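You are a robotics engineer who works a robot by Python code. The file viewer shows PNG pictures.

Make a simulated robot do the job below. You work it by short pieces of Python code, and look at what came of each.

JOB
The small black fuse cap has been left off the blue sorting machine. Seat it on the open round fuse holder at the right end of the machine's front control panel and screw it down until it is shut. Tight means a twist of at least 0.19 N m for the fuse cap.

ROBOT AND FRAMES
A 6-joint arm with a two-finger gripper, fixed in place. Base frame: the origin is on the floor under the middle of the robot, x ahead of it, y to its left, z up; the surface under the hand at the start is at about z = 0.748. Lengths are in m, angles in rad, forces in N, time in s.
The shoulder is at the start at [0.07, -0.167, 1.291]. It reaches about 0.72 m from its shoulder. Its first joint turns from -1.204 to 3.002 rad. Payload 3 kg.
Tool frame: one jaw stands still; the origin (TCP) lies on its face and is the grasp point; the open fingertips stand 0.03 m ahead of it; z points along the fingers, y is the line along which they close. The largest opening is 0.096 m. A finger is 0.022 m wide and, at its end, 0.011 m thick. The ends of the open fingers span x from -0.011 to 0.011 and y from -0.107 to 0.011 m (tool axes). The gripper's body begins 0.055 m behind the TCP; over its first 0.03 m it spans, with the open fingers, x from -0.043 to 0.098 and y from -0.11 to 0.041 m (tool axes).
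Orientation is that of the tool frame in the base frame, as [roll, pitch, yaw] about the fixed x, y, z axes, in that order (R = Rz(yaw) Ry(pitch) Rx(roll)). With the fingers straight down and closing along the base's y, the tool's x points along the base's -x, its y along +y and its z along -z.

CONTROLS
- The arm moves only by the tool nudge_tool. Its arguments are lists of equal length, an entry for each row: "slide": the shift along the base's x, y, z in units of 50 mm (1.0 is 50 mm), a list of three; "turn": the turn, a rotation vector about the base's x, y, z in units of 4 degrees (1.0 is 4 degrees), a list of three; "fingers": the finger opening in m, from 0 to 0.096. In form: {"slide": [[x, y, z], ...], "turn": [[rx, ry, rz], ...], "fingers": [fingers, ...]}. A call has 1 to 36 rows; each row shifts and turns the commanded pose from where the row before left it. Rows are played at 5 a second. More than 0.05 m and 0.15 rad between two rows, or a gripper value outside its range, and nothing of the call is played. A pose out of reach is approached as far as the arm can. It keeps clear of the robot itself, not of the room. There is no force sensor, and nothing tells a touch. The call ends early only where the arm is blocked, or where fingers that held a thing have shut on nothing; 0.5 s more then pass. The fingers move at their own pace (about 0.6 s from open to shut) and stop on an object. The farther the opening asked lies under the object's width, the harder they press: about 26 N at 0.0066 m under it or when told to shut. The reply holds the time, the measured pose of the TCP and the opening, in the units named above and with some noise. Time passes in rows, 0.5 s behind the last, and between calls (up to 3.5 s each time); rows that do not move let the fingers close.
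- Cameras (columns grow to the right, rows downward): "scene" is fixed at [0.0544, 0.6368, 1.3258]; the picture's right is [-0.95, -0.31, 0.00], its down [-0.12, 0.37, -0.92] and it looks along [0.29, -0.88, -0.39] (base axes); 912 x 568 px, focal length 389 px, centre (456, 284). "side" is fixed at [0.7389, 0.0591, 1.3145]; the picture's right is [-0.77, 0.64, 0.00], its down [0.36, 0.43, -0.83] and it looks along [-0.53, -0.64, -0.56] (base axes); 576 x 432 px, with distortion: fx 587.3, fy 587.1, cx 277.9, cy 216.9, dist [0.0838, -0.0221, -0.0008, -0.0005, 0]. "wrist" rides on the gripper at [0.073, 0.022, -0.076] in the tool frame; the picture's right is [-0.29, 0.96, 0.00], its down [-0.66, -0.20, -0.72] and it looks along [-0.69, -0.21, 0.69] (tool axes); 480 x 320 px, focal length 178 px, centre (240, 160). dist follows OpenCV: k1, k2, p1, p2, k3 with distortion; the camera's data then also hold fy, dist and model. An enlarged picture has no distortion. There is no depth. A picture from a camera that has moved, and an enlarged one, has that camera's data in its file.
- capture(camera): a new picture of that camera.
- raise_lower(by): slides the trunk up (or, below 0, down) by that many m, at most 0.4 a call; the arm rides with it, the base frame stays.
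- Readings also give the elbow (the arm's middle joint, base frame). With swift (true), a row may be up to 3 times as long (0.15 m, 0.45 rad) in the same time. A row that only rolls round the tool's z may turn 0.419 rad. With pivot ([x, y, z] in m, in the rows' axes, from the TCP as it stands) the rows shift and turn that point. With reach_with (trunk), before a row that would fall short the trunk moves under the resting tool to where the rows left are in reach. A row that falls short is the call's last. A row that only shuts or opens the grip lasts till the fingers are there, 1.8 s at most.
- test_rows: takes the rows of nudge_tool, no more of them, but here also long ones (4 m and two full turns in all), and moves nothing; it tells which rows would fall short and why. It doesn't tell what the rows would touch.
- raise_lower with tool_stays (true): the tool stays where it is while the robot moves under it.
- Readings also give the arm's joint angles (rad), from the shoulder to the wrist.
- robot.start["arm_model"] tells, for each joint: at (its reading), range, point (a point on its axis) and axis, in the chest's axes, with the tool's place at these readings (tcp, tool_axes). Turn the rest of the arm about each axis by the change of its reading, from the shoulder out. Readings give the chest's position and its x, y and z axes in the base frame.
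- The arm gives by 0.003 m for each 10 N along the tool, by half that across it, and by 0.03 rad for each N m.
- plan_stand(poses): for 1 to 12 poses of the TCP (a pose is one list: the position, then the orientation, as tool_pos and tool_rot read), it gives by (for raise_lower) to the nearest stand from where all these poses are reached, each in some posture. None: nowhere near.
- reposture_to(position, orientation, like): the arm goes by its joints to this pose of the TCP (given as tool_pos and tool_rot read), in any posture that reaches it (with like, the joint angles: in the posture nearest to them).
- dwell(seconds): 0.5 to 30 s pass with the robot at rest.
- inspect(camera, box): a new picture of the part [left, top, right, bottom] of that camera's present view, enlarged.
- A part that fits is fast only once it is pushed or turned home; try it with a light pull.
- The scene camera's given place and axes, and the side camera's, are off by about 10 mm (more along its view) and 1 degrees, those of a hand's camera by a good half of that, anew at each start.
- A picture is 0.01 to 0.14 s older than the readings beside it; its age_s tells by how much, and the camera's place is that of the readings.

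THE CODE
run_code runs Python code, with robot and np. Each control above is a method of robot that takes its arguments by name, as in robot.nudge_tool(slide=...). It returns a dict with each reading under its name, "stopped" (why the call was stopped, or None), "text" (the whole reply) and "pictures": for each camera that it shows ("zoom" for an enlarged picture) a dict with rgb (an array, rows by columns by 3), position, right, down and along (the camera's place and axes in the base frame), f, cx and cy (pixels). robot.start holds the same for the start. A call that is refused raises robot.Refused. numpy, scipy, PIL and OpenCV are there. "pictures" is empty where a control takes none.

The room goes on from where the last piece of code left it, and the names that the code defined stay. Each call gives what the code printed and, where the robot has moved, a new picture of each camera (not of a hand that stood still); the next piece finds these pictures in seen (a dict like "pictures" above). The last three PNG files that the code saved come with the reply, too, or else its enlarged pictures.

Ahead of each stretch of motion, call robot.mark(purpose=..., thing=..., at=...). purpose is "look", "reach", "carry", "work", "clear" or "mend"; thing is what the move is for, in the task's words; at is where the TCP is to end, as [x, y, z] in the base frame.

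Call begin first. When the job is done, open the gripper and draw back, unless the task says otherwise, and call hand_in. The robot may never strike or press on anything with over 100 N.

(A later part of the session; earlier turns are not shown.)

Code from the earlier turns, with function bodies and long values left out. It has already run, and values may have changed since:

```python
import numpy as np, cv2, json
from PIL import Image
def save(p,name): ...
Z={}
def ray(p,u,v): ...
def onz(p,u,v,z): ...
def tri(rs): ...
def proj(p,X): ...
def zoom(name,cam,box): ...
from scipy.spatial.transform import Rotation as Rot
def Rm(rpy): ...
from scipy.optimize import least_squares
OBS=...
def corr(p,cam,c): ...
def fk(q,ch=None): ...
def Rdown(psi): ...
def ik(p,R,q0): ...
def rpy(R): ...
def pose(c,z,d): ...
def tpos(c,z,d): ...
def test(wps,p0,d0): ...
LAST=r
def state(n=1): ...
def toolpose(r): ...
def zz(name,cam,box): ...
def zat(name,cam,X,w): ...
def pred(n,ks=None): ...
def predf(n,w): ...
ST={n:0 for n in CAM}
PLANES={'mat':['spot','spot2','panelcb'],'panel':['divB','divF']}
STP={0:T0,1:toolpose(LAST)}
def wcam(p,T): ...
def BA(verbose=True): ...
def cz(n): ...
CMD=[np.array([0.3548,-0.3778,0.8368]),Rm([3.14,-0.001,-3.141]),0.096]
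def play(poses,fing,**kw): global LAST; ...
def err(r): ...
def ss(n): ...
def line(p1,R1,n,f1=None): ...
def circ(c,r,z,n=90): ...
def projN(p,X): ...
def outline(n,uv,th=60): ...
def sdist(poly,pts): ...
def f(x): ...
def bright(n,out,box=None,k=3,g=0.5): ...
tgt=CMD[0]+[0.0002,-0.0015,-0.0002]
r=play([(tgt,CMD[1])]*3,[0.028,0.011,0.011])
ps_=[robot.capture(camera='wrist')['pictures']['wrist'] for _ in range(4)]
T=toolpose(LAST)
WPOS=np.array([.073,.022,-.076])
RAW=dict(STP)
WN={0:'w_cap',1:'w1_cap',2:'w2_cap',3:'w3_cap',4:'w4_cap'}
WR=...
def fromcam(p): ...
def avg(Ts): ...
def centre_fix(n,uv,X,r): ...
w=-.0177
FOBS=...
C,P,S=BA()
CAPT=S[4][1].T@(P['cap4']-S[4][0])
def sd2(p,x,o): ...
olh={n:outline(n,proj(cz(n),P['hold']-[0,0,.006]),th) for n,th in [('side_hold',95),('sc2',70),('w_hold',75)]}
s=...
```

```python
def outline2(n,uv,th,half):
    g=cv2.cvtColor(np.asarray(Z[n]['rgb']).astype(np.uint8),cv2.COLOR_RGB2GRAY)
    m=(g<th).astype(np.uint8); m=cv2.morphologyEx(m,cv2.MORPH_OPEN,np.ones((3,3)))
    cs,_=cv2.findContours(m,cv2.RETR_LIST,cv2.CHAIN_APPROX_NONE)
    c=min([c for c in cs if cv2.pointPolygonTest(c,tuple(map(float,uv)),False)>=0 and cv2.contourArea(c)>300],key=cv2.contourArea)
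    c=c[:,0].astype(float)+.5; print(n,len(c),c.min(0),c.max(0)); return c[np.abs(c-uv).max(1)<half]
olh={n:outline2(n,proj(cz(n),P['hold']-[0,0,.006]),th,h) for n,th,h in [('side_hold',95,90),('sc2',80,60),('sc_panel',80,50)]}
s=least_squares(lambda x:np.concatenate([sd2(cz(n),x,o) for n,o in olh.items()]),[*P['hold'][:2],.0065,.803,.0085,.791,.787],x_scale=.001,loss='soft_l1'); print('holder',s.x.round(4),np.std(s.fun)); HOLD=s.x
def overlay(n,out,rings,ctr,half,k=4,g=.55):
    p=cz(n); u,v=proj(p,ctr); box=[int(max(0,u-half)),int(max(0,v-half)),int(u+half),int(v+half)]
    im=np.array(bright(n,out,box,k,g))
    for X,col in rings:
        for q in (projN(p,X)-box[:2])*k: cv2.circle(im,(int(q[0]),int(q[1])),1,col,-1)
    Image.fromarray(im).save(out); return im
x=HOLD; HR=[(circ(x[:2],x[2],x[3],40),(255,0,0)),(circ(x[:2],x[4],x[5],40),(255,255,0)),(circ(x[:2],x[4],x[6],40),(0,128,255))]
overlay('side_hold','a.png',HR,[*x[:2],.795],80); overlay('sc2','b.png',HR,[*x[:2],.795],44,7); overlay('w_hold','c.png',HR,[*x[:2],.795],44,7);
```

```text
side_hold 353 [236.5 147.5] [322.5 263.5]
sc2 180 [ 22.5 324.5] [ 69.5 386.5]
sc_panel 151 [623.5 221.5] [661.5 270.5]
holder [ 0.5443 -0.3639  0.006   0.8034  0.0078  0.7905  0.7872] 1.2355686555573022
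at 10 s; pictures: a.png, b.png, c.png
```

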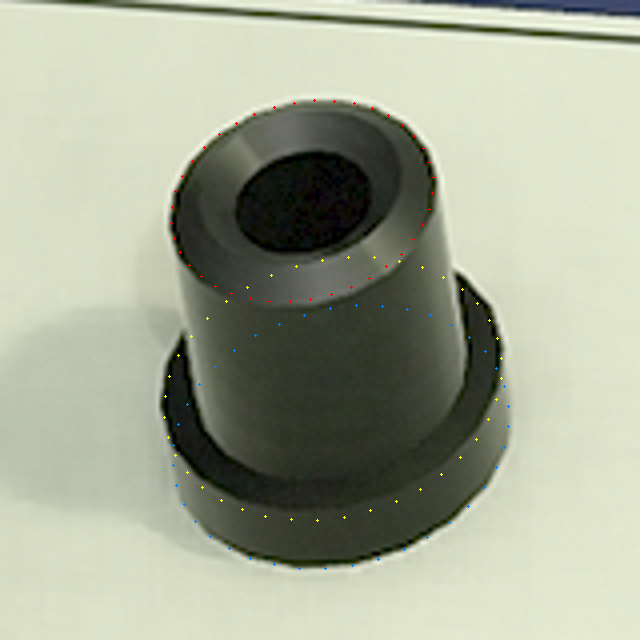

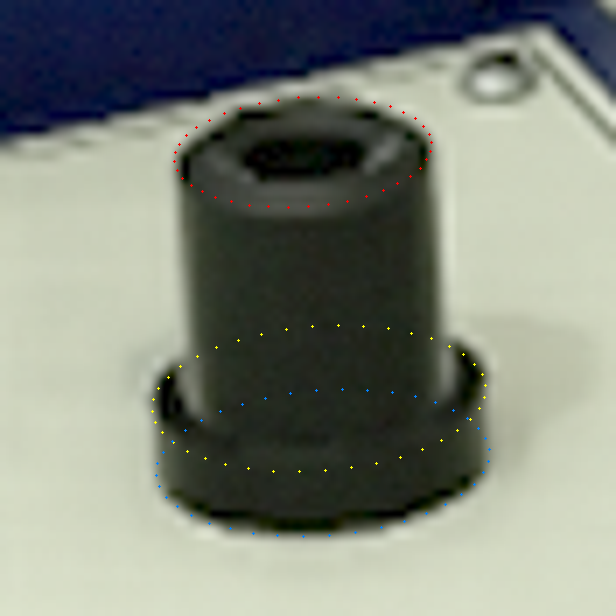

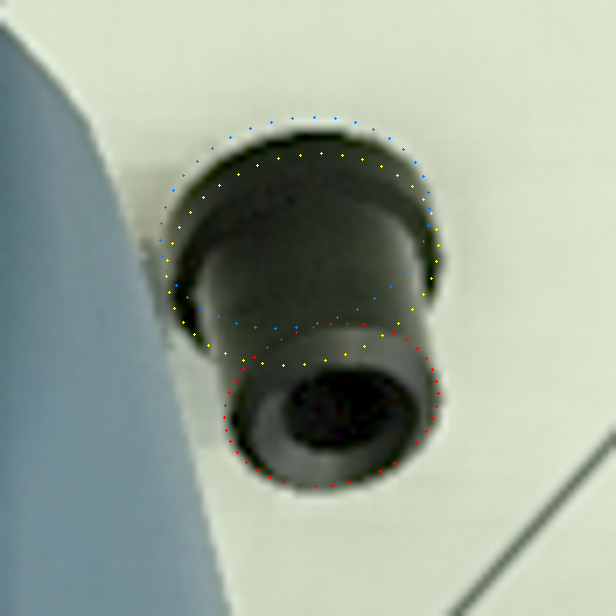

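```python
HC=np.array([0.5442,-0.3639])
def tcp_for(c,R): return np.array(c)-R@CAPT   # c: where the cap's top centre is to be
c0=CMD[0]+CMD[1]@CAPT; c1=np.r_[HC,0.8265]
R0=CMD[1]; R1=Rdown(np.radians(150)); rv=Rot.from_matrix(R1@R0.T).as_rotvec()
B=[c0,c0+[0,0,0.075],np.r_[HC-[0.02,0.012],0.853],c1]
ps=[]
for s_ in ss(16):
    c=(1-s_)**3*B[0]+3*s_*(1-s_)**2*B[1]+3*s_**2*(1-s_)*B[2]+s_**3*B[3]
    a=np.clip((s_-0.04)/0.96,0,1); R=Rot.from_rotvec(rv*a).as_matrix()@R0; ps.append((tcp_for(c,R),R)); print(c.round(3),end=' ')
def rows(poses):
    sl=[];tu=[];p,R=CMD[0],CMD[1]
    for pp,RR in poses:
        sl.append([float(v) for v in (pp-p)/.05]); tu.append([float(v) for v in np.degrees(Rot.from_matrix(RR@R.T).as_rotvec())/4]); p,R=pp,RR
    return dict(slide=sl,turn=tu,fingers=[float(CMD[2])]*len(sl))
t=robot.test_rows(**rows(ps))['text']; print(t)
if 'every row' in t:
    robot.mark(purpose='carry',thing='fuse cap',at=[float(v) for v in ps[-1][0]])
    r=play(ps,[0.011]*len(ps))
    zz('w5','wrist',[180,70,280,137]); zz('sd5','side',[110,335,206,407]); zz('sc5','scene',[360,270,456,330])
    RAW[5]=toolpose(r); STP[5]=avg([RAW[5],fromcam(Z['w5'])])
    for n in ['w5','sd5','sc5']: ST[n]=5; pred(n,['hold','sFR','sBR'])
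    print(STP[5][0]+STP[5][1]@CAPT)
```

```text
[ 0.437 -0.482  0.777] [ 0.437 -0.482  0.784] [ 0.439 -0.48   0.794] [ 0.442 -0.475  0.805] [ 0.449 -0.468  0.816] [ 0.458 -0.457  0.826] [ 0.47  -0.443  0.833] [ 0.483 -0.428  0.839] [ 0.497 -0.412  0.841] [ 0.51  -0.397  0.841] [ 0.521 -0.385  0.84 ] [ 0.53  -0.376  0.837] [ 0.537 -0.369  0.833] [ 0.541 -0.366  0.83 ] [ 0.544 -0.364  0.827] [ 0.544 -0.364  0.826] every row is in reach
time: 13.4
tool_pos: [0.5402, -0.3701, 0.8464]
tool_rot: [-3.139, -0.001, -0.522]
gripper_width: 0.0177
joint angles: [1.047, 0.311, 0.0, 0.716, 0.157, -1.78, -2.857]
elbow: [0.3008, -0.2458, 1.0087]
joints allow a turn about the tool's z of: [5.76, 0.0]
trunk travel left (down, up): [-0.689, 0.251]
chest position: [0.0016, -0.002, 1.1113]
chest axes: [[1.0, 0.0, -0.0014], [0.0, 1.0, 0.002], [0.0014, -0.002, 1.0]]
stopped None pos err mm [-1.   2.4 -0.5] rot err mrad [ 1.7 -2.2  1.6] w 0.0177
w5 hold [258.3 174.8]
w5 sFR [380.9 266.4]
sd5 hold [302.4 230.9]
sd5 sFR [491.8 209.5]
sd5 sBR [162.2 186.8]
sc5 hold [422.5 331.5]
sc5 sFR [519.5 395.9]
sc5 sBR [449.6 320.7]
[ 0.54368678 -0.36113528  0.82663026]
at 13 s; pictures: scene, wrist, side, w5.png, sd5.png, sc5.png
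```

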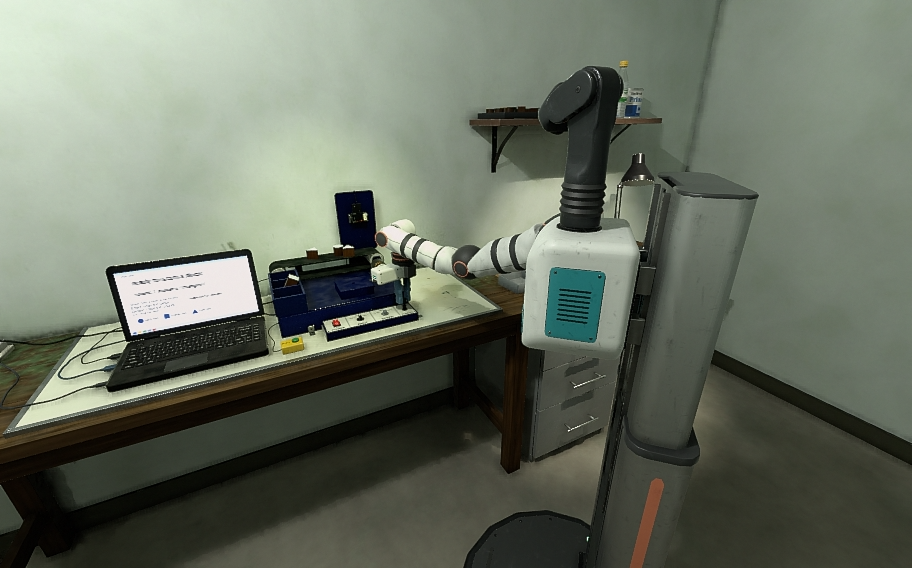

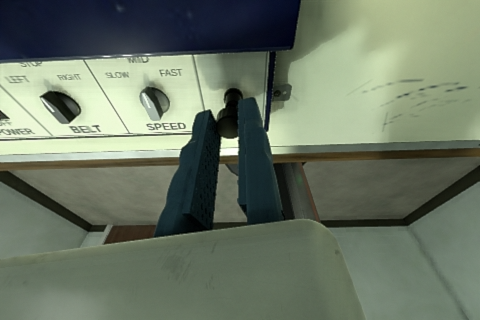

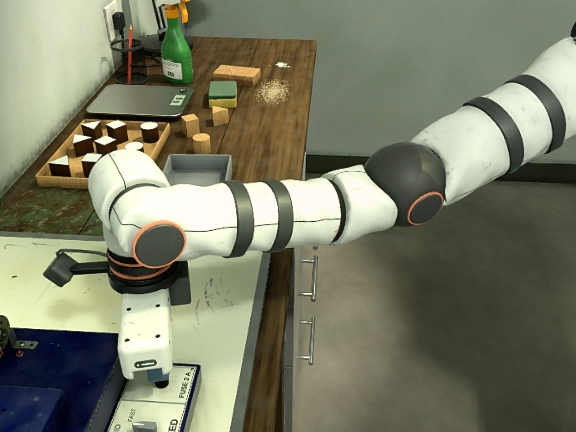

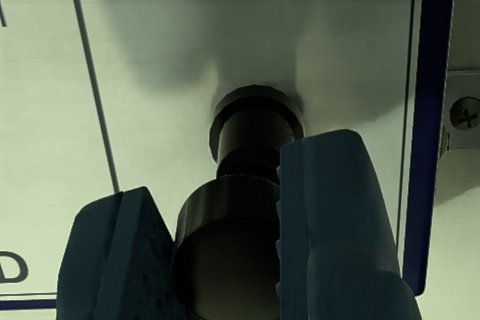

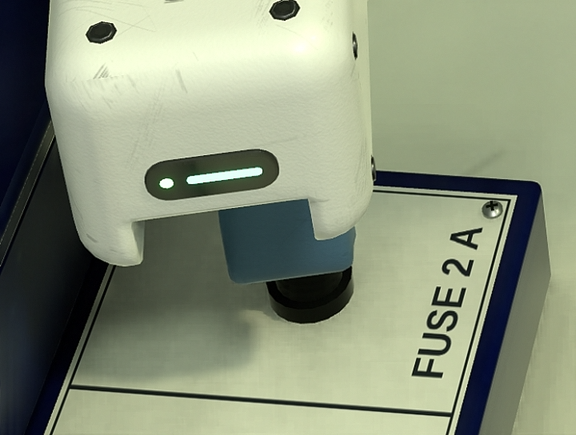

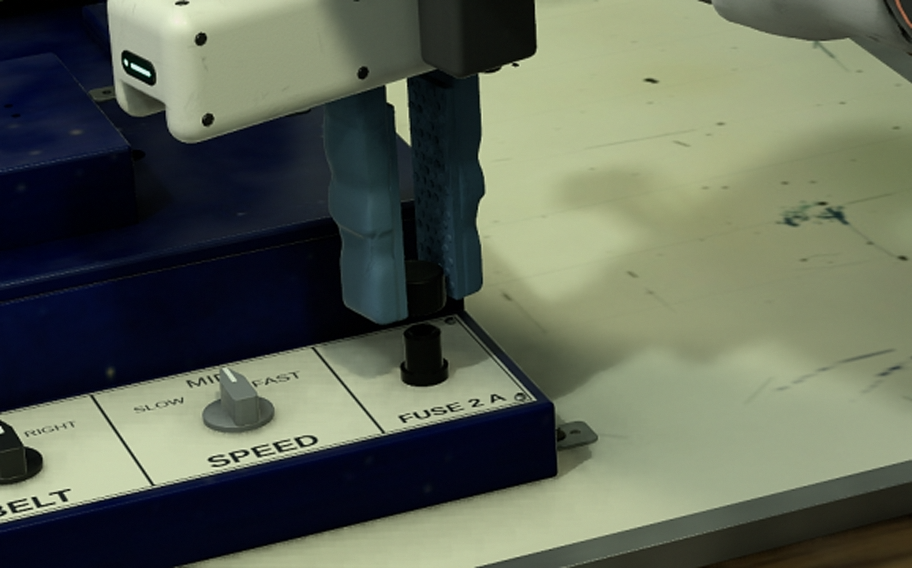

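```python
def caprings(T):
    a=circ(CAPT,.0095,CAPT[2]+.0005,48); b=circ(CAPT,.0095,CAPT[2]+.0122,48)
    fc=np.array([[x,y,.03] for x in(-.0107,.0107) for y in (.0009,-.0186)])
    return [(T[0]+a@T[1].T,(0,255,0)),(T[0]+b@T[1].T,(255,0,255)),(T[0]+fc@T[1].T,(255,255,255))]
HR=[(circ(HC,.0062,.8033,40),(255,0,0)),(circ(HC,.008,.7912,40),(255,255,0)),(circ(HC,.008,.7872,40),(0,128,255))]
overlay('w5','a.png',HR+caprings(STP[5]),[*HC,.806],120,4,.45); overlay('sc5','b.png',HR+caprings(STP[5]),[*HC,.806],75,6,.45); overlay('w4_cap','c.png',caprings(S[4]),P['cap4']-[0,0,.005],100,4,.45);
```

```text
at 13 s; pictures: a.png, b.png, c.png
```

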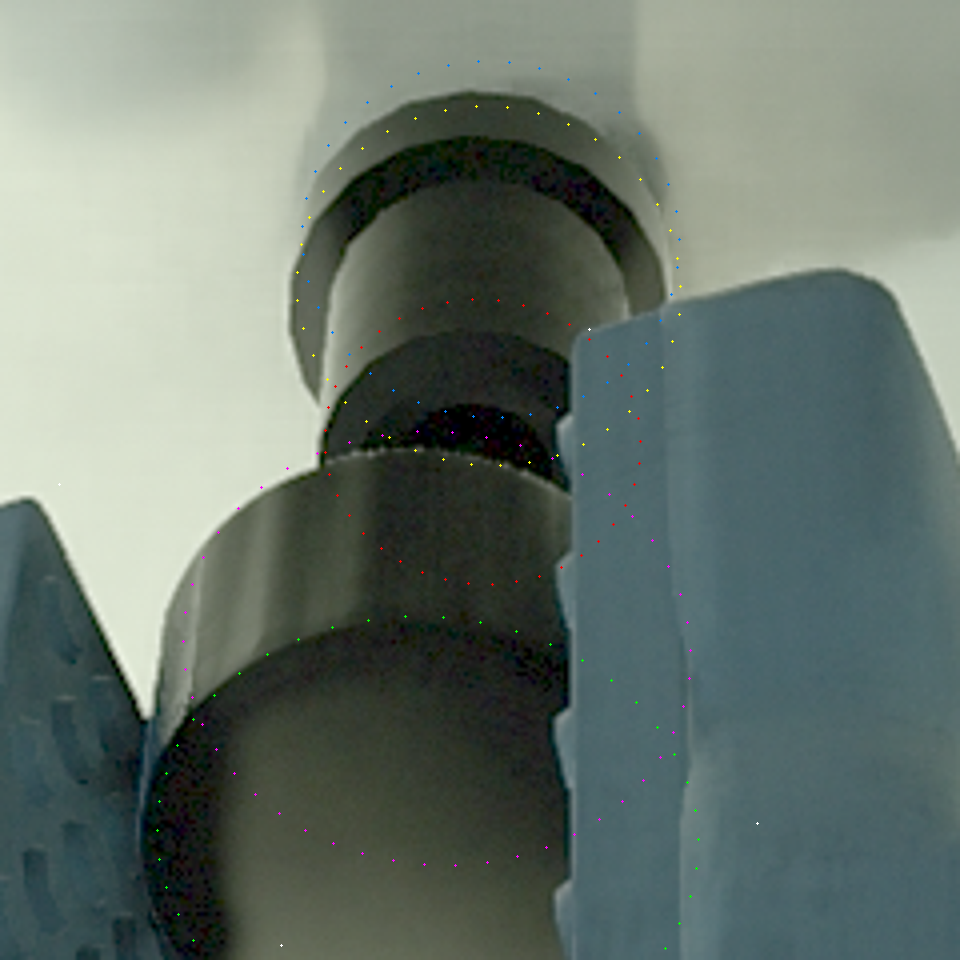

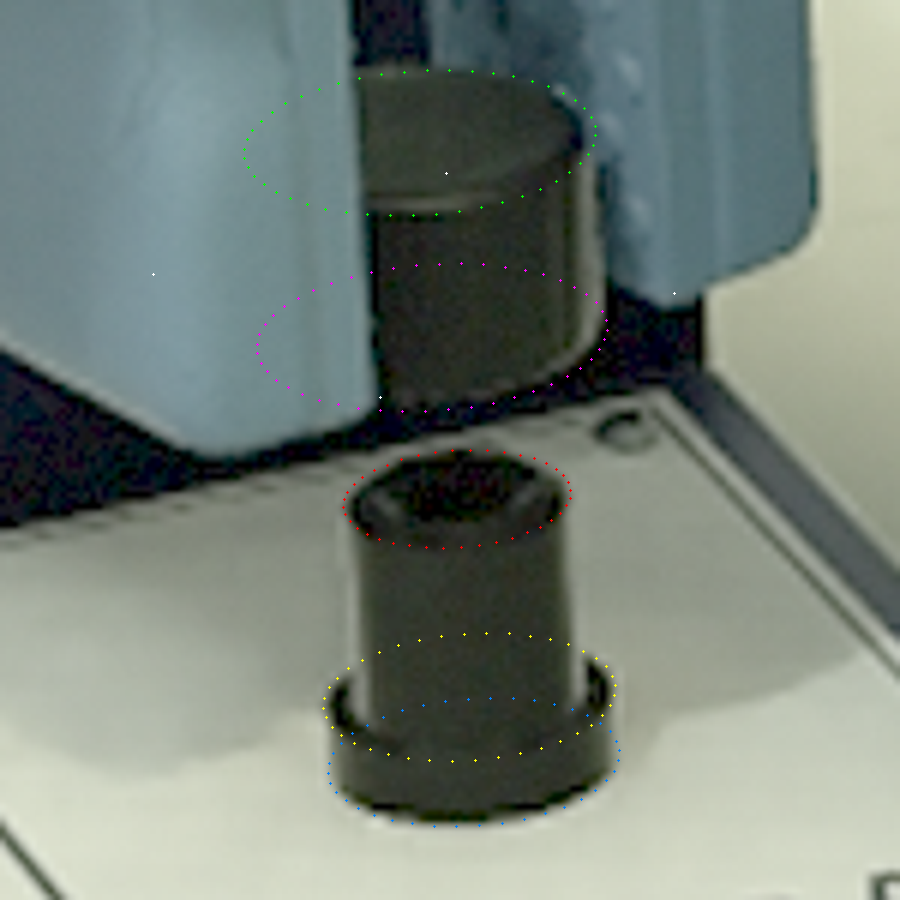

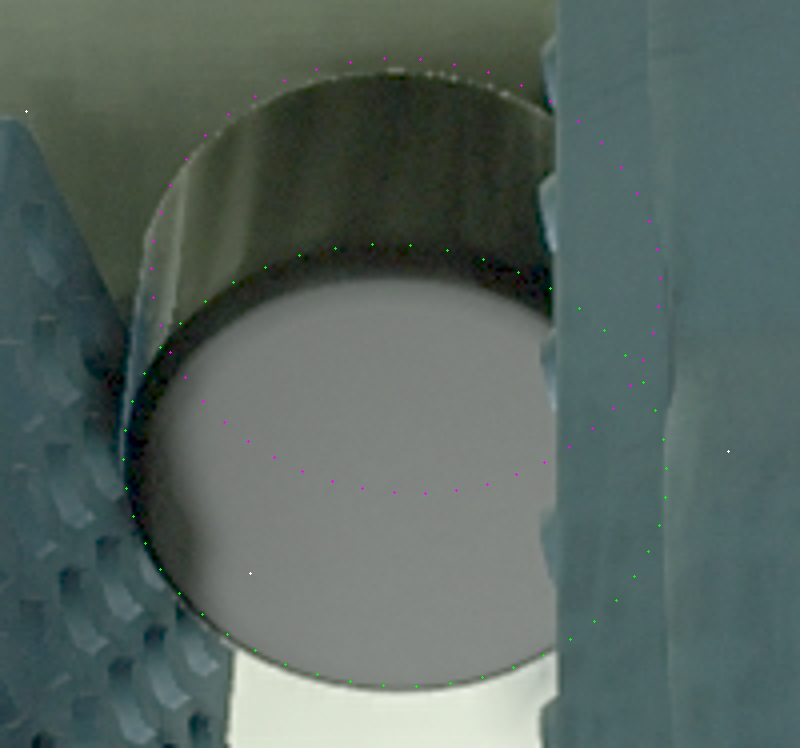

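```python
top=np.r_[HC,.8033]; base=np.r_[HC,.7872]
OBS['hold'].append(('w5',*(proj(cz('w5'),top)+[-1.2,7.8])))
hb=np.r_[HOLD[:2],.7872]
OBS['hbase']=[('w5',*(proj(cz('w5'),base)+[-1.6,7.8])),('side_hold',*proj(cz('side_hold'),hb)),('sc2',*proj(cz('sc2'),hb)),('w_hold',*(proj(cz('w_hold'),hb)+[.7,1.7]))]
PLANES['panel']=['divB','divF','hbase']
u,v=proj(cz('sc5'),[*HC,.806]); o=np.array([int(u-75),int(v-75)])
FOBS+=[('sc5',[-.011,-.0177,.03],*(o+np.array([378,410])/6)),('sc5',[-.011,0,.03],*(o+np.array([670,306])/6))]
OBS['bscrew']=[('w5',465,113),('sc5',562,436),('sc2',183,434)]
del OBS['bscrew']
C,P,S=BA()
CAPT=S[4][1].T@(P['cap4']-S[4][0]); print('cap top in tool',CAPT.round(4))
print('cap now',S[5][0]+S[5][1]@CAPT,'cmd',CMD[0]+CMD[1]@CAPT)
print('holder in tool',(S[5][1].T@(P['hold']-S[5][0])).round(4),(S[5][1].T@(P['hbase']-S[5][0])).round(4))
print('rot err',Rot.from_matrix(S[5][1]@CMD[1].T).as_rotvec())
T=S[5]; fc=np.array([[x,y,z] for x in(-.011,.011) for y in (-.0186,-.0287) for z in np.linspace(.01,.03,8)])
overlay('sd5','a.png',HR+[(T[0]+fc@T[1].T,(255,255,255))],[*HC,.8],110,4,.6);
```

```text
[[ 0.0046 -0.0054  0.0071  0.0031  0.0038  0.0092]
 [ 0.0104 -0.0028 -0.0016 -0.0034 -0.0019  0.0006]
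 [-0.0012  0.0055  0.0058 -0.013  -0.0004  0.0065]]
[[ 0.0001 -0.0001 -0.0004 -0.0003 -0.0002 -0.0005]
 [-0.0002  0.0004  0.0004 -0.0001  0.      0.0007]
 [ 0.0001 -0.0003  0.0003 -0.      0.     -0.    ]
 [-0.0001 -0.0003  0.0003 -0.0001 -0.     -0.    ]
 [-0.0001  0.0005 -0.0004  0.0001  0.      0.    ]
 [ 0.0003 -0.0001 -0.0002 -0.     -0.0002 -0.    ]]
F [-0.0003  0.0009  0.0001]
cap [ 0.4382 -0.4807  0.7743] [0.0003 0.0003 0.0007]
hold [ 0.5438 -0.3637  0.8038] [0.0003 0.0003 0.0008]
sFR [ 0.5074 -0.3581  0.7882] [0.0004 0.0004 0.0007]
sBR [ 0.5532 -0.4039  0.7881] [0.0004 0.0009 0.0011]
spot [ 0.4405 -0.5572  0.7598] [0.0004 0.0005 0.0008]
corner [ 0.2799 -0.5129  0.7602] [0.0004 0.0008 0.001 ]
fscrew [ 0.4368 -0.6785  0.7619] [0.0006 0.0013 0.0012]
spot2 [ 0.5959 -0.6959  0.7601] [0.0007 0.001  0.0009]
led [ 0.6547 -0.4623  0.8346] [0.0006 0.0013 0.0013]
divB [ 0.5892 -0.3728  0.7874] [0.0005 0.0007 0.0009]
divF [ 0.5393 -0.3224  0.7877] [0.0004 0.0004 0.0008]
bodyc [ 0.554  -0.4167  0.8303] [0.0005 0.001  0.0011]
panelc [ 0.4958 -0.3585  0.7871] [0.0004 0.0004 0.0007]
panelcb [ 0.4961 -0.3585  0.7605] [0.0004 0.0004 0.0007]
cscrew [ 0.27   -0.5135  0.7623] [0.0004 0.001  0.0011]
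cap4 [ 0.4362 -0.4812  0.7747] [0.0003 0.0004 0.0007]
hbase [ 0.5439 -0.3636  0.7878] [0.0003 0.0003 0.0008]
([-0.011, -0.0283, 0.03], 'w3_cap', array([-1.1,  2.1]))
([0.011, -0.0177, 0.03], 'w4_cap', array([ 2.6, -1.2]))
26.42612290975437
cap top in tool [-0.0017 -0.009   0.0204]
cap now [ 0.54396053 -0.36120943  0.82639362] cmd [ 0.54421732 -0.3639166   0.82649132]
holder in tool [-0.0006 -0.0067  0.043 ] [-0.0006 -0.0068  0.059 ]
rot err [ 0.00177471 -0.00165912  0.00206109]
at 13 s; pictures: a.png
```

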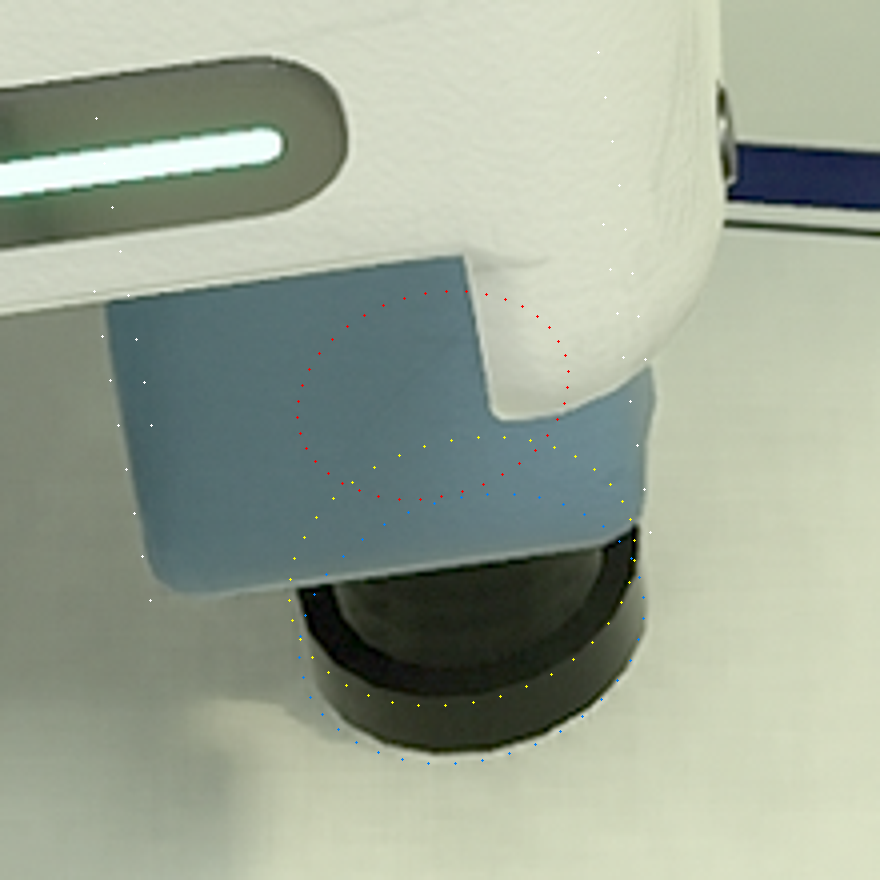

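```python
HC=(P['hold'][:2]+P['hbase'][:2])/2
HR=[(circ(HC,.0062,.8038,40),(255,0,0)),(circ(HC,.008,.7918,40),(255,255,0)),(circ(HC,.008,.7878,40),(0,128,255))]
cn=S[5][0]+S[5][1]@CAPT
d=np.r_[HC,0.8195]-cn; d[:2]*=0.85; print(d)
robot.mark(purpose='carry',thing='fuse cap',at=[float(v) for v in S[5][0]+d])
ps,fs=line(CMD[0]+d,CMD[1],4)
r=play(ps,fs)
def look(k,wbox=[180,70,280,137]):
    zz(f'w{k}','wrist',wbox); zz(f'sd{k}','side',[110,335,206,407]); zz(f'sc{k}','scene',[360,270,456,330])
    RAW[k]=toolpose(LAST); STP_=avg([RAW[k],fromcam(Z[f'w{k}'])]); S[k]=STP_
    for n in (f'w{k}',f'sd{k}',f'sc{k}'): ST[n]=k
    print('cap by readings',(STP_[0]+STP_[1]@CAPT).round(4),'cmd',(CMD[0]+CMD[1]@CAPT).round(4),'holder',HC.round(4))
    overlay(f'w{k}','a.png',HR+caprings(STP_),[*HC,.806],120,4,.45); overlay(f'sc{k}','b.png',HR+caprings(STP_),[*HC,.803],75,6,.45); overlay(f'sd{k}','c.png',HR+caprings(STP_),[*HC,.803],110,4,.45)
look(6)
```

```text
[-0.00009409 -0.00208129 -0.00689362]
time: 14.5
tool_pos: [0.5419, -0.3728, 0.8406]
tool_rot: [-3.139, 0.001, -0.522]
gripper_width: 0.0177
joint angles: [1.059, 0.314, 0.0, 0.668, 0.155, -1.745, -2.868]
elbow: [0.2999, -0.2483, 1.0129]
joints allow a turn about the tool's z of: [5.76, 0.0]
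trunk travel left (down, up): [-0.689, 0.251]
chest position: [0.0015, -0.002, 1.1113]
chest axes: [[1.0, 0.0, -0.0014], [0.0, 1.0, 0.002], [0.0014, -0.002, 1.0]]
stopped None pos err mm [0.8 1.8 0.6] rot err mrad [ 2.7 -0.4  1.6] w 0.0177
cap by readings [ 0.5444 -0.3641  0.8197] cmd [ 0.5441 -0.366   0.8196] holder [ 0.5438 -0.3637]
at 15 s; pictures: scene, wrist, side, a.png, b.png, c.png
```

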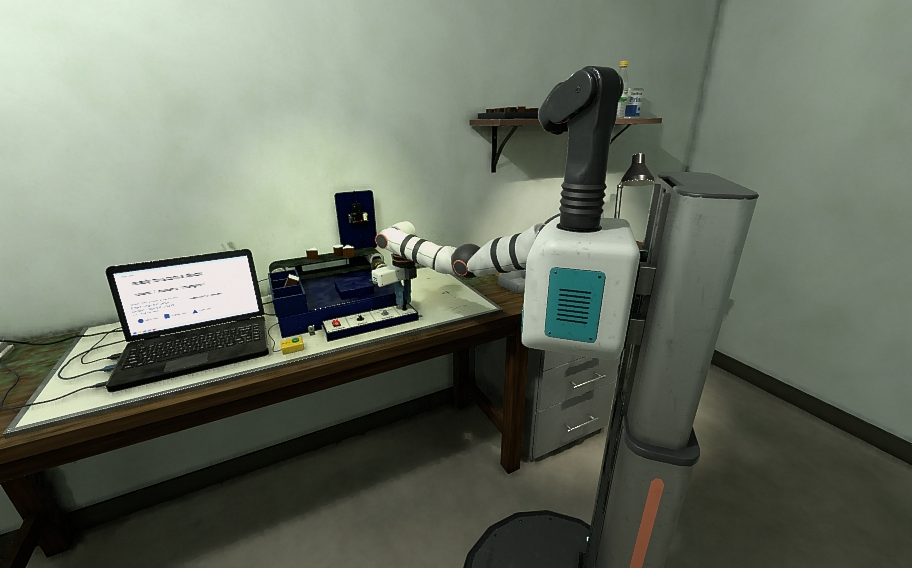

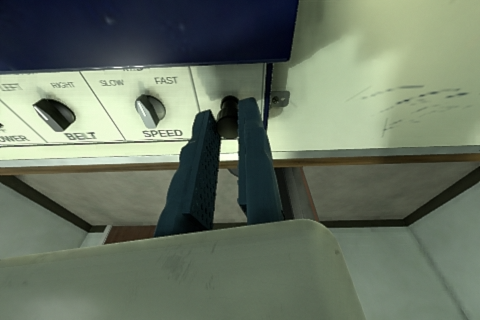

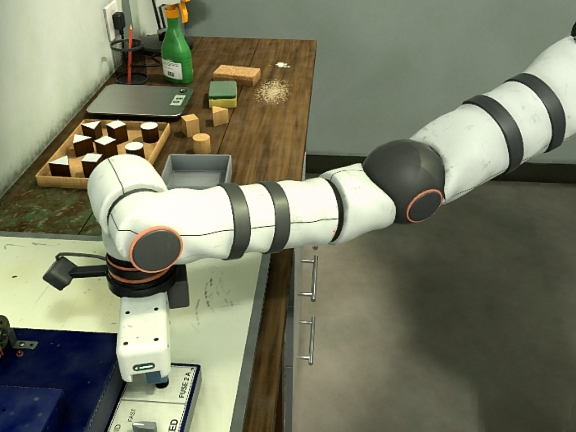

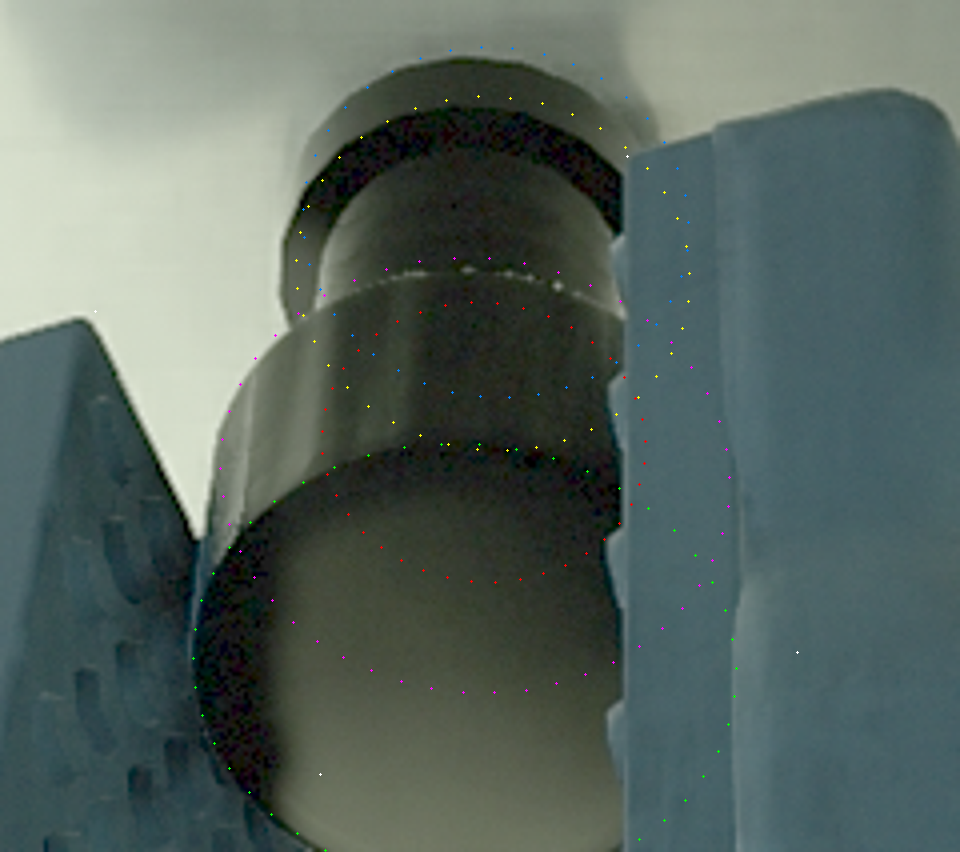

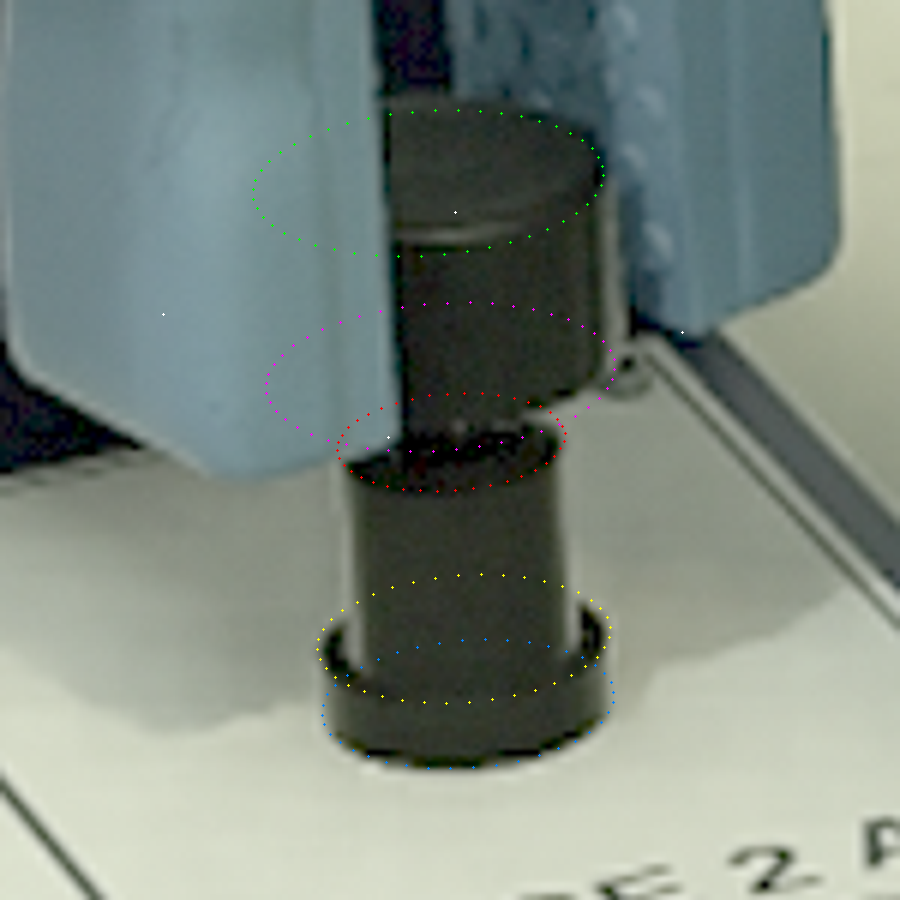

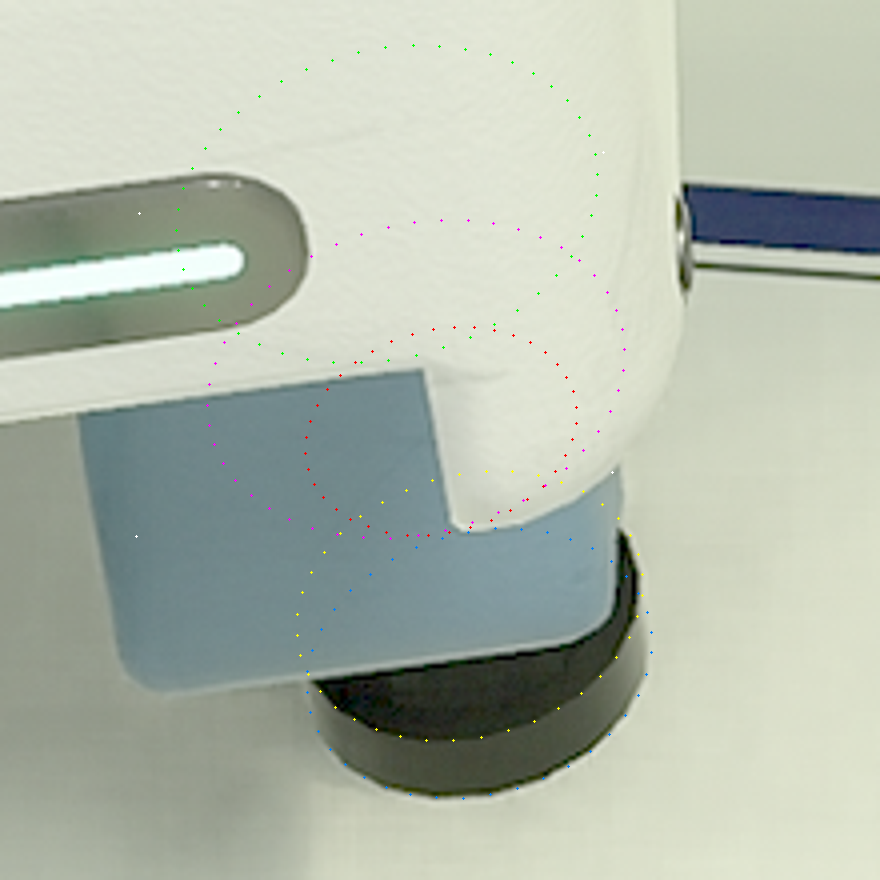

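```python
def gray(n): return cv2.cvtColor(np.asarray(Z[n]['rgb']).astype(np.uint8),cv2.COLOR_RGB2GRAY).astype(np.float32)
def match(n0,n1,uv,h,guess=None,s=25):
    a=gray(n0);b=gray(n1);u,v=int(round(uv[0])),int(round(uv[1])); g=np.round(guess if guess is not None else uv).astype(int)
    t=a[v-h:v+h,u-h:u+h]; x0,y0=max(0,g[0]-h-s),max(0,g[1]-h-s); w=b[y0:g[1]+h+s,x0:g[0]+h+s]
    m=cv2.matchTemplate(w,t,cv2.TM_CCOEFF_NORMED); j,i=np.unravel_index(m.argmax(),m.shape)
    def sub(l,c,r): return .5*(l-r)/(l-2*c+r)
    di=sub(*m[j,i-1:i+2]) if 0<i<m.shape[1]-1 else 0; dj=sub(*m[j-1:j+2,i]) if 0<j<m.shape[0]-1 else 0
    return np.array([x0+i+di+h+uv[0]-u,y0+j+dj+h+uv[1]-v]),m.max()
ptl=np.array([.0105,-.028,.03]); u0=proj(cz('sd5'),S[5][0]+S[5][1]@ptl); u1,q=match('sd5','sd6',u0,14); print(u0,u1,q)
obs_w=proj(cz('w6'),np.r_[HC,.7878])+[-15/4,10/4]
obs_c=proj(cz('sc6'),S[6][0]+S[6][1]@CAPT)+[12/6,-10/6]
T6=S[6]
def f(d):
    T=(T6[0]+d,T6[1]); pw=corr(wcam(Z['w6'],T),'wrist',C[2])
    return np.r_[proj(pw,np.r_[HC,.7878])-obs_w,(proj(cz('sc6'),T[0]+T[1]@CAPT)-obs_c),proj(cz('sd6'),T[0]+T[1]@ptl)-u1,d/.001]
s=least_squares(f,np.zeros(3),x_scale=.001); print(s.x,s.fun.round(1))
S[6]=(T6[0]+s.x,T6[1]); cn=S[6][0]+S[6][1]@CAPT; print(cn,HC)
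```

```text
[232.54646461 281.60333277] [225.41912801 294.75280331] 0.9798558
[-0.0001707  -0.00080813  0.00011002] [-0.2 -0.2 -0.5  0.4 -0.2 -0.1 -0.2 -0.8  0.1]
[ 0.5442708  -0.36489027  0.81982049] [ 0.54384983 -0.363658  ]
at 15 s; pictures: none, as the robot has not moved
```

```python
dxy=(HC-cn[:2])*0.85
robot.mark(purpose='carry',thing='fuse cap',at=[float(v) for v in tcp_for(np.r_[HC,.8115],CMD[1])])
p0=CMD[0].copy()
ps=[(p0+np.r_[dxy*a,-z*1e-3],CMD[1]) for a,z in [(.6,.5),(1,1.5),(1,3),(1,4.8),(1,6.6),(1,8.0)]]
r=play(ps,[.011]*len(ps)); look(7)
```

```text
time: 16.2
tool_pos: [0.5404, -0.3708, 0.8316]
tool_rot: [-3.139, 0.001, -0.524]
gripper_width: 0.0177
joint angles: [1.045, 0.309, 0.0, 0.663, 0.155, -1.726, -2.864]
elbow: [0.299, -0.2466, 1.0069]
joints allow a turn about the tool's z of: [5.76, 0.0]
trunk travel left (down, up): [-0.689, 0.251]
chest position: [0.0015, -0.0022, 1.1112]
chest axes: [[1.0, -0.0001, -0.0013], [0.0001, 1.0, 0.0022], [0.0013, -0.0022, 1.0]]
stopped None pos err mm [-0.3  2.8 -0.4] rot err mrad [ 2.7 -0.4 -0.4] w 0.0177
cap by readings [ 0.5438 -0.3629  0.8126] cmd [ 0.5438 -0.365   0.8116] holder [ 0.5438 -0.3637]
at 16 s; pictures: scene, wrist, side, a.png, b.png, c.png
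```

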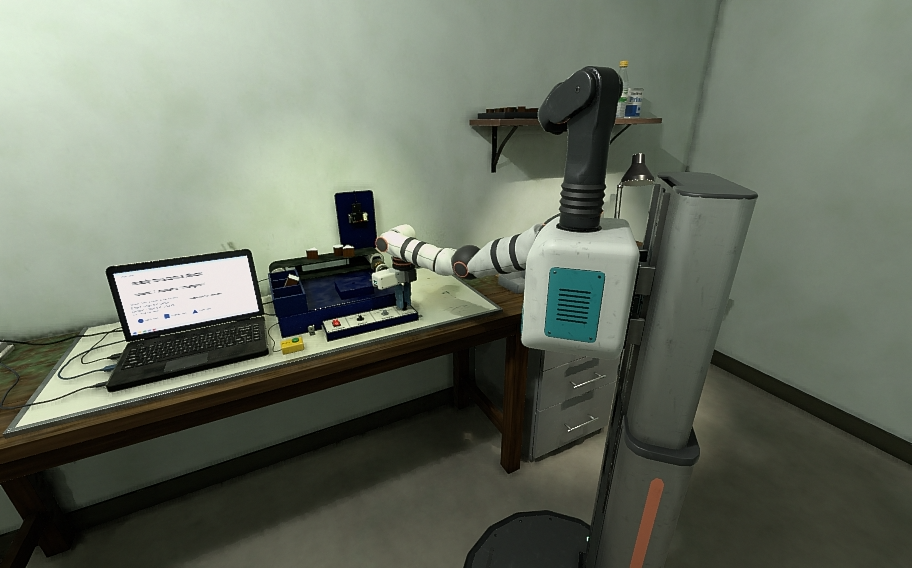

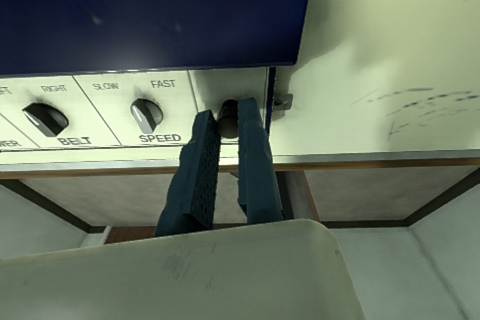

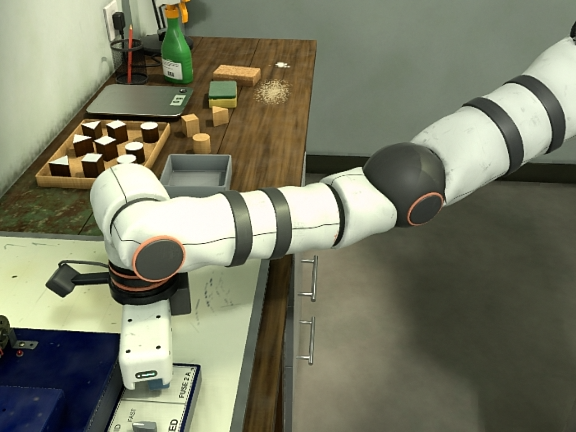

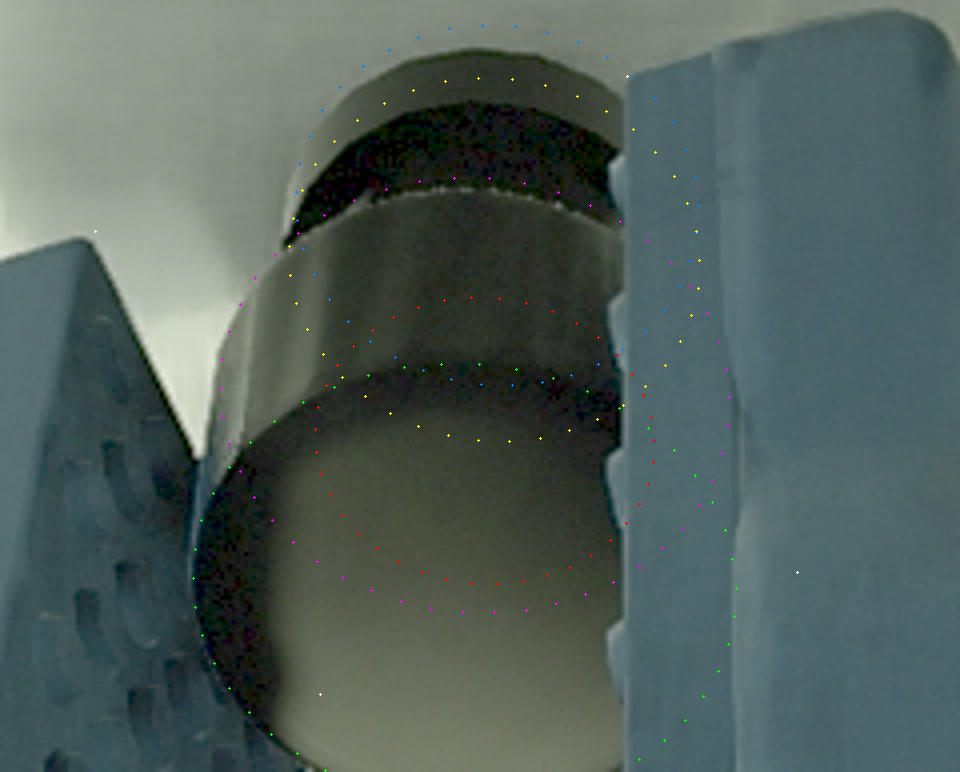

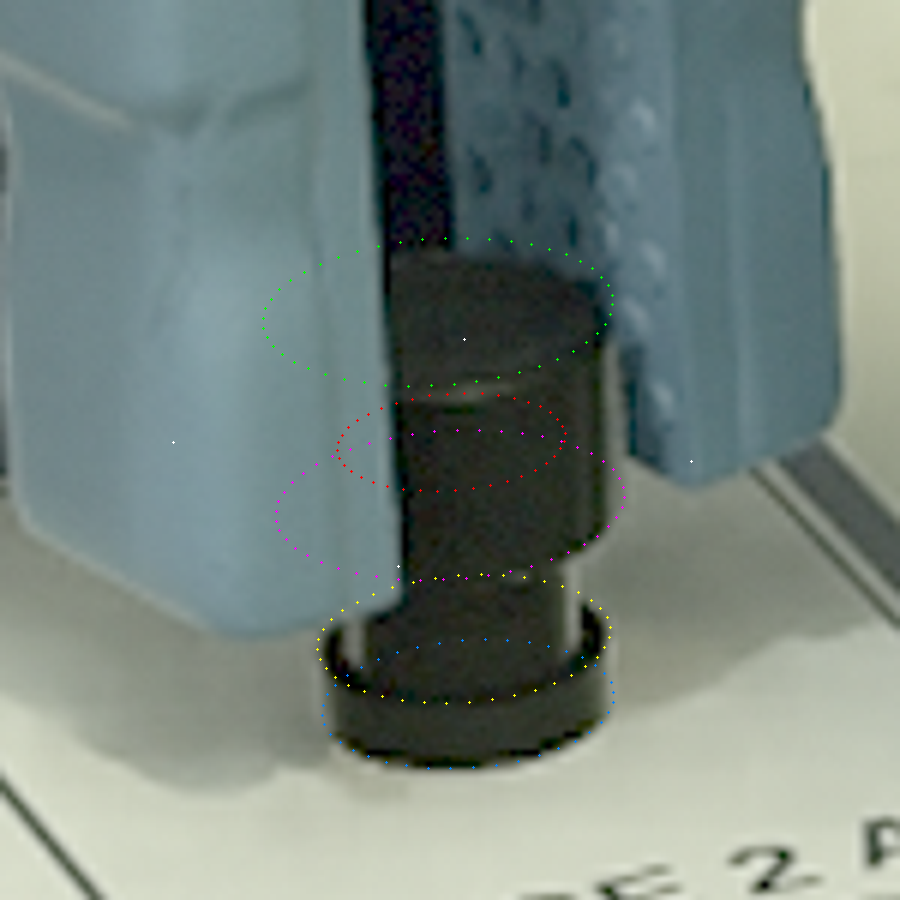

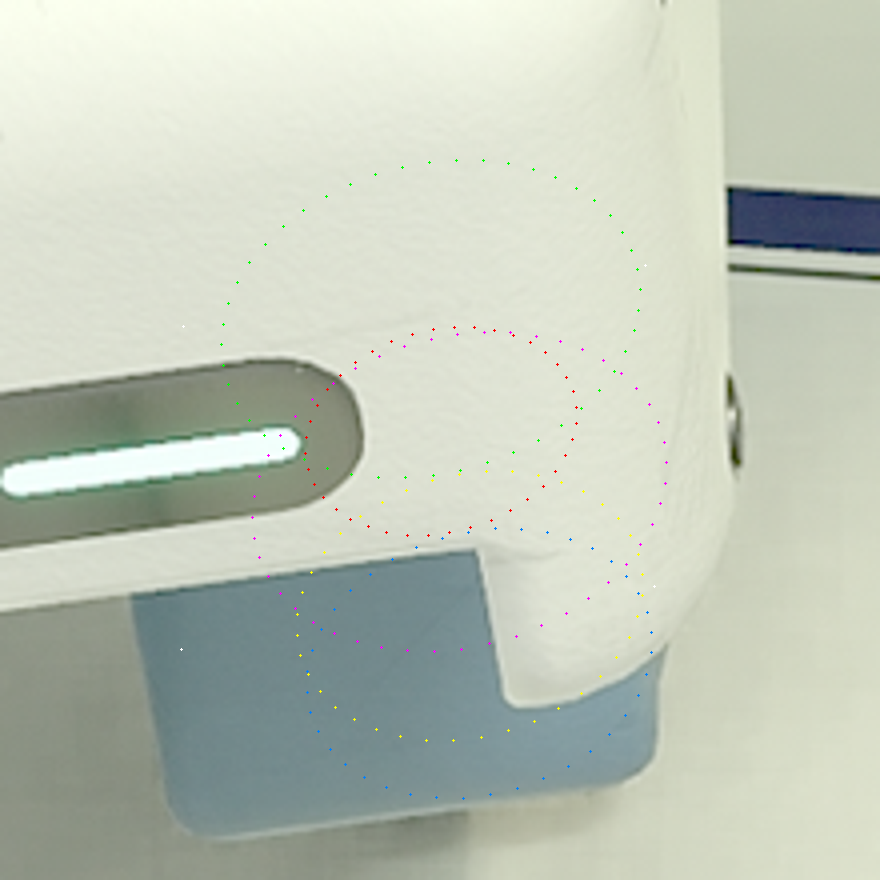

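```python
led,_=tri([ray(cz('sd5'),225,176),ray(cz('sc5'),142,71)]); print(_)
LEDT=S[5][1].T@(led-S[5][0]); print('LED in tool',LEDT)
def onplane_tool(n,uv,axis,val):
    T=S[ST[n]]; o,d=ray(cz(n),*uv); o=T[1].T@(o-T[0]); d=T[1].T@d; return o+d*(val-o[axis])/d[axis]
FE=[('sd',(167,183),onplane_tool('sd5',(167,183),1,LEDT[1])),('sc',(201,39),onplane_tool('sc5',(201,39),0,-.021)),('sc',(208,120),onplane_tool('sc5',(208,120),0,-.021)),('sc',(363,73),onplane_tool('sc5',(363,73),0,-.021)),('sd',tuple(u0),ptl)]
def refine(k):
    T=S[k]; ob=[]
    for c,uv,pt in FE:
        u,q=match(c+'5',f'{c}{k}',uv,12,proj(cz(f'{c}{k}'),T[0]+T[1]@pt),14)
        if q>.8: ob.append((f'{c}{k}',pt,u))
    s=least_squares(lambda d:np.concatenate([proj(cz(n),T[0]+d+T[1]@pt)-u for n,pt,u in ob]),np.zeros(3),x_scale=.001)
    print(k,len(ob),s.x.round(4),s.fun.round(1),'cap',(T[0]+s.x+T[1]@CAPT).round(4)); return (T[0]+s.x,T[1])
refine(6); S[7]=refine(7)
```

```text
[np.float64(5.709211707487043e-05), np.float64(5.709211707495864e-05)]
LED in tool [-0.00152262 -0.1019484  -0.07534868]
6 5 [-0.0001 -0.     -0.0002] [-0.3  0.3  0.3 -0.5  0.3 -0.4  0.4 -0.3  0.4  0.5] cap [ 0.5442 -0.3649  0.8196]
7 5 [ 0.0001 -0.0004 -0.0017] [-0.1 -0.1  0.6 -0.7  0.5 -0.8  0.6 -0.4  0.1  1.5] cap [ 0.5439 -0.3633  0.8108]
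at 16 s; pictures: none, as the robot has not moved
```

```python
robot.mark(purpose='carry',thing='fuse cap',at=[float(v) for v in tcp_for(np.r_[HC,.807],CMD[1])])
ps,fs=line(CMD[0]+[0,0,-0.0045],CMD[1],4)
r=play(ps,fs); look(8); S[8]=refine(8)
```

```text
time: 17.2
tool_pos: [0.5411, -0.372, 0.8273]
tool_rot: [3.138, 0.001, -0.524]
gripper_width: 0.0177
joint angles: [1.042, 0.307, 0.0, 0.654, 0.15, -1.716, -2.864]
elbow: [0.3011, -0.2463, 1.0093]
joints allow a turn about the tool's z of: [5.76, 0.0]
trunk travel left (down, up): [-0.689, 0.251]
chest position: [0.0019, -0.0021, 1.1113]
chest axes: [[1.0, 0.0001, -0.0017], [-0.0001, 1.0, 0.002], [0.0017, -0.002, 1.0]]
stopped None pos err mm [ 0.4  1.6 -0.2] rot err mrad [-2.6  2.7 -0.4] w 0.0177
cap by readings [ 0.544  -0.3635  0.8066] cmd [ 0.5438 -0.365   0.8071] holder [ 0.5438 -0.3637]
8 5 [-0.0007 -0.0006  0.0011] [-0.8  0.3 -0.6  0.6  0.   0.4 -0.1 -0.3  1.  -0.9] cap [ 0.5433 -0.3641  0.8077]
at 17 s; pictures: scene, wrist, side, a.png, b.png, c.png
```

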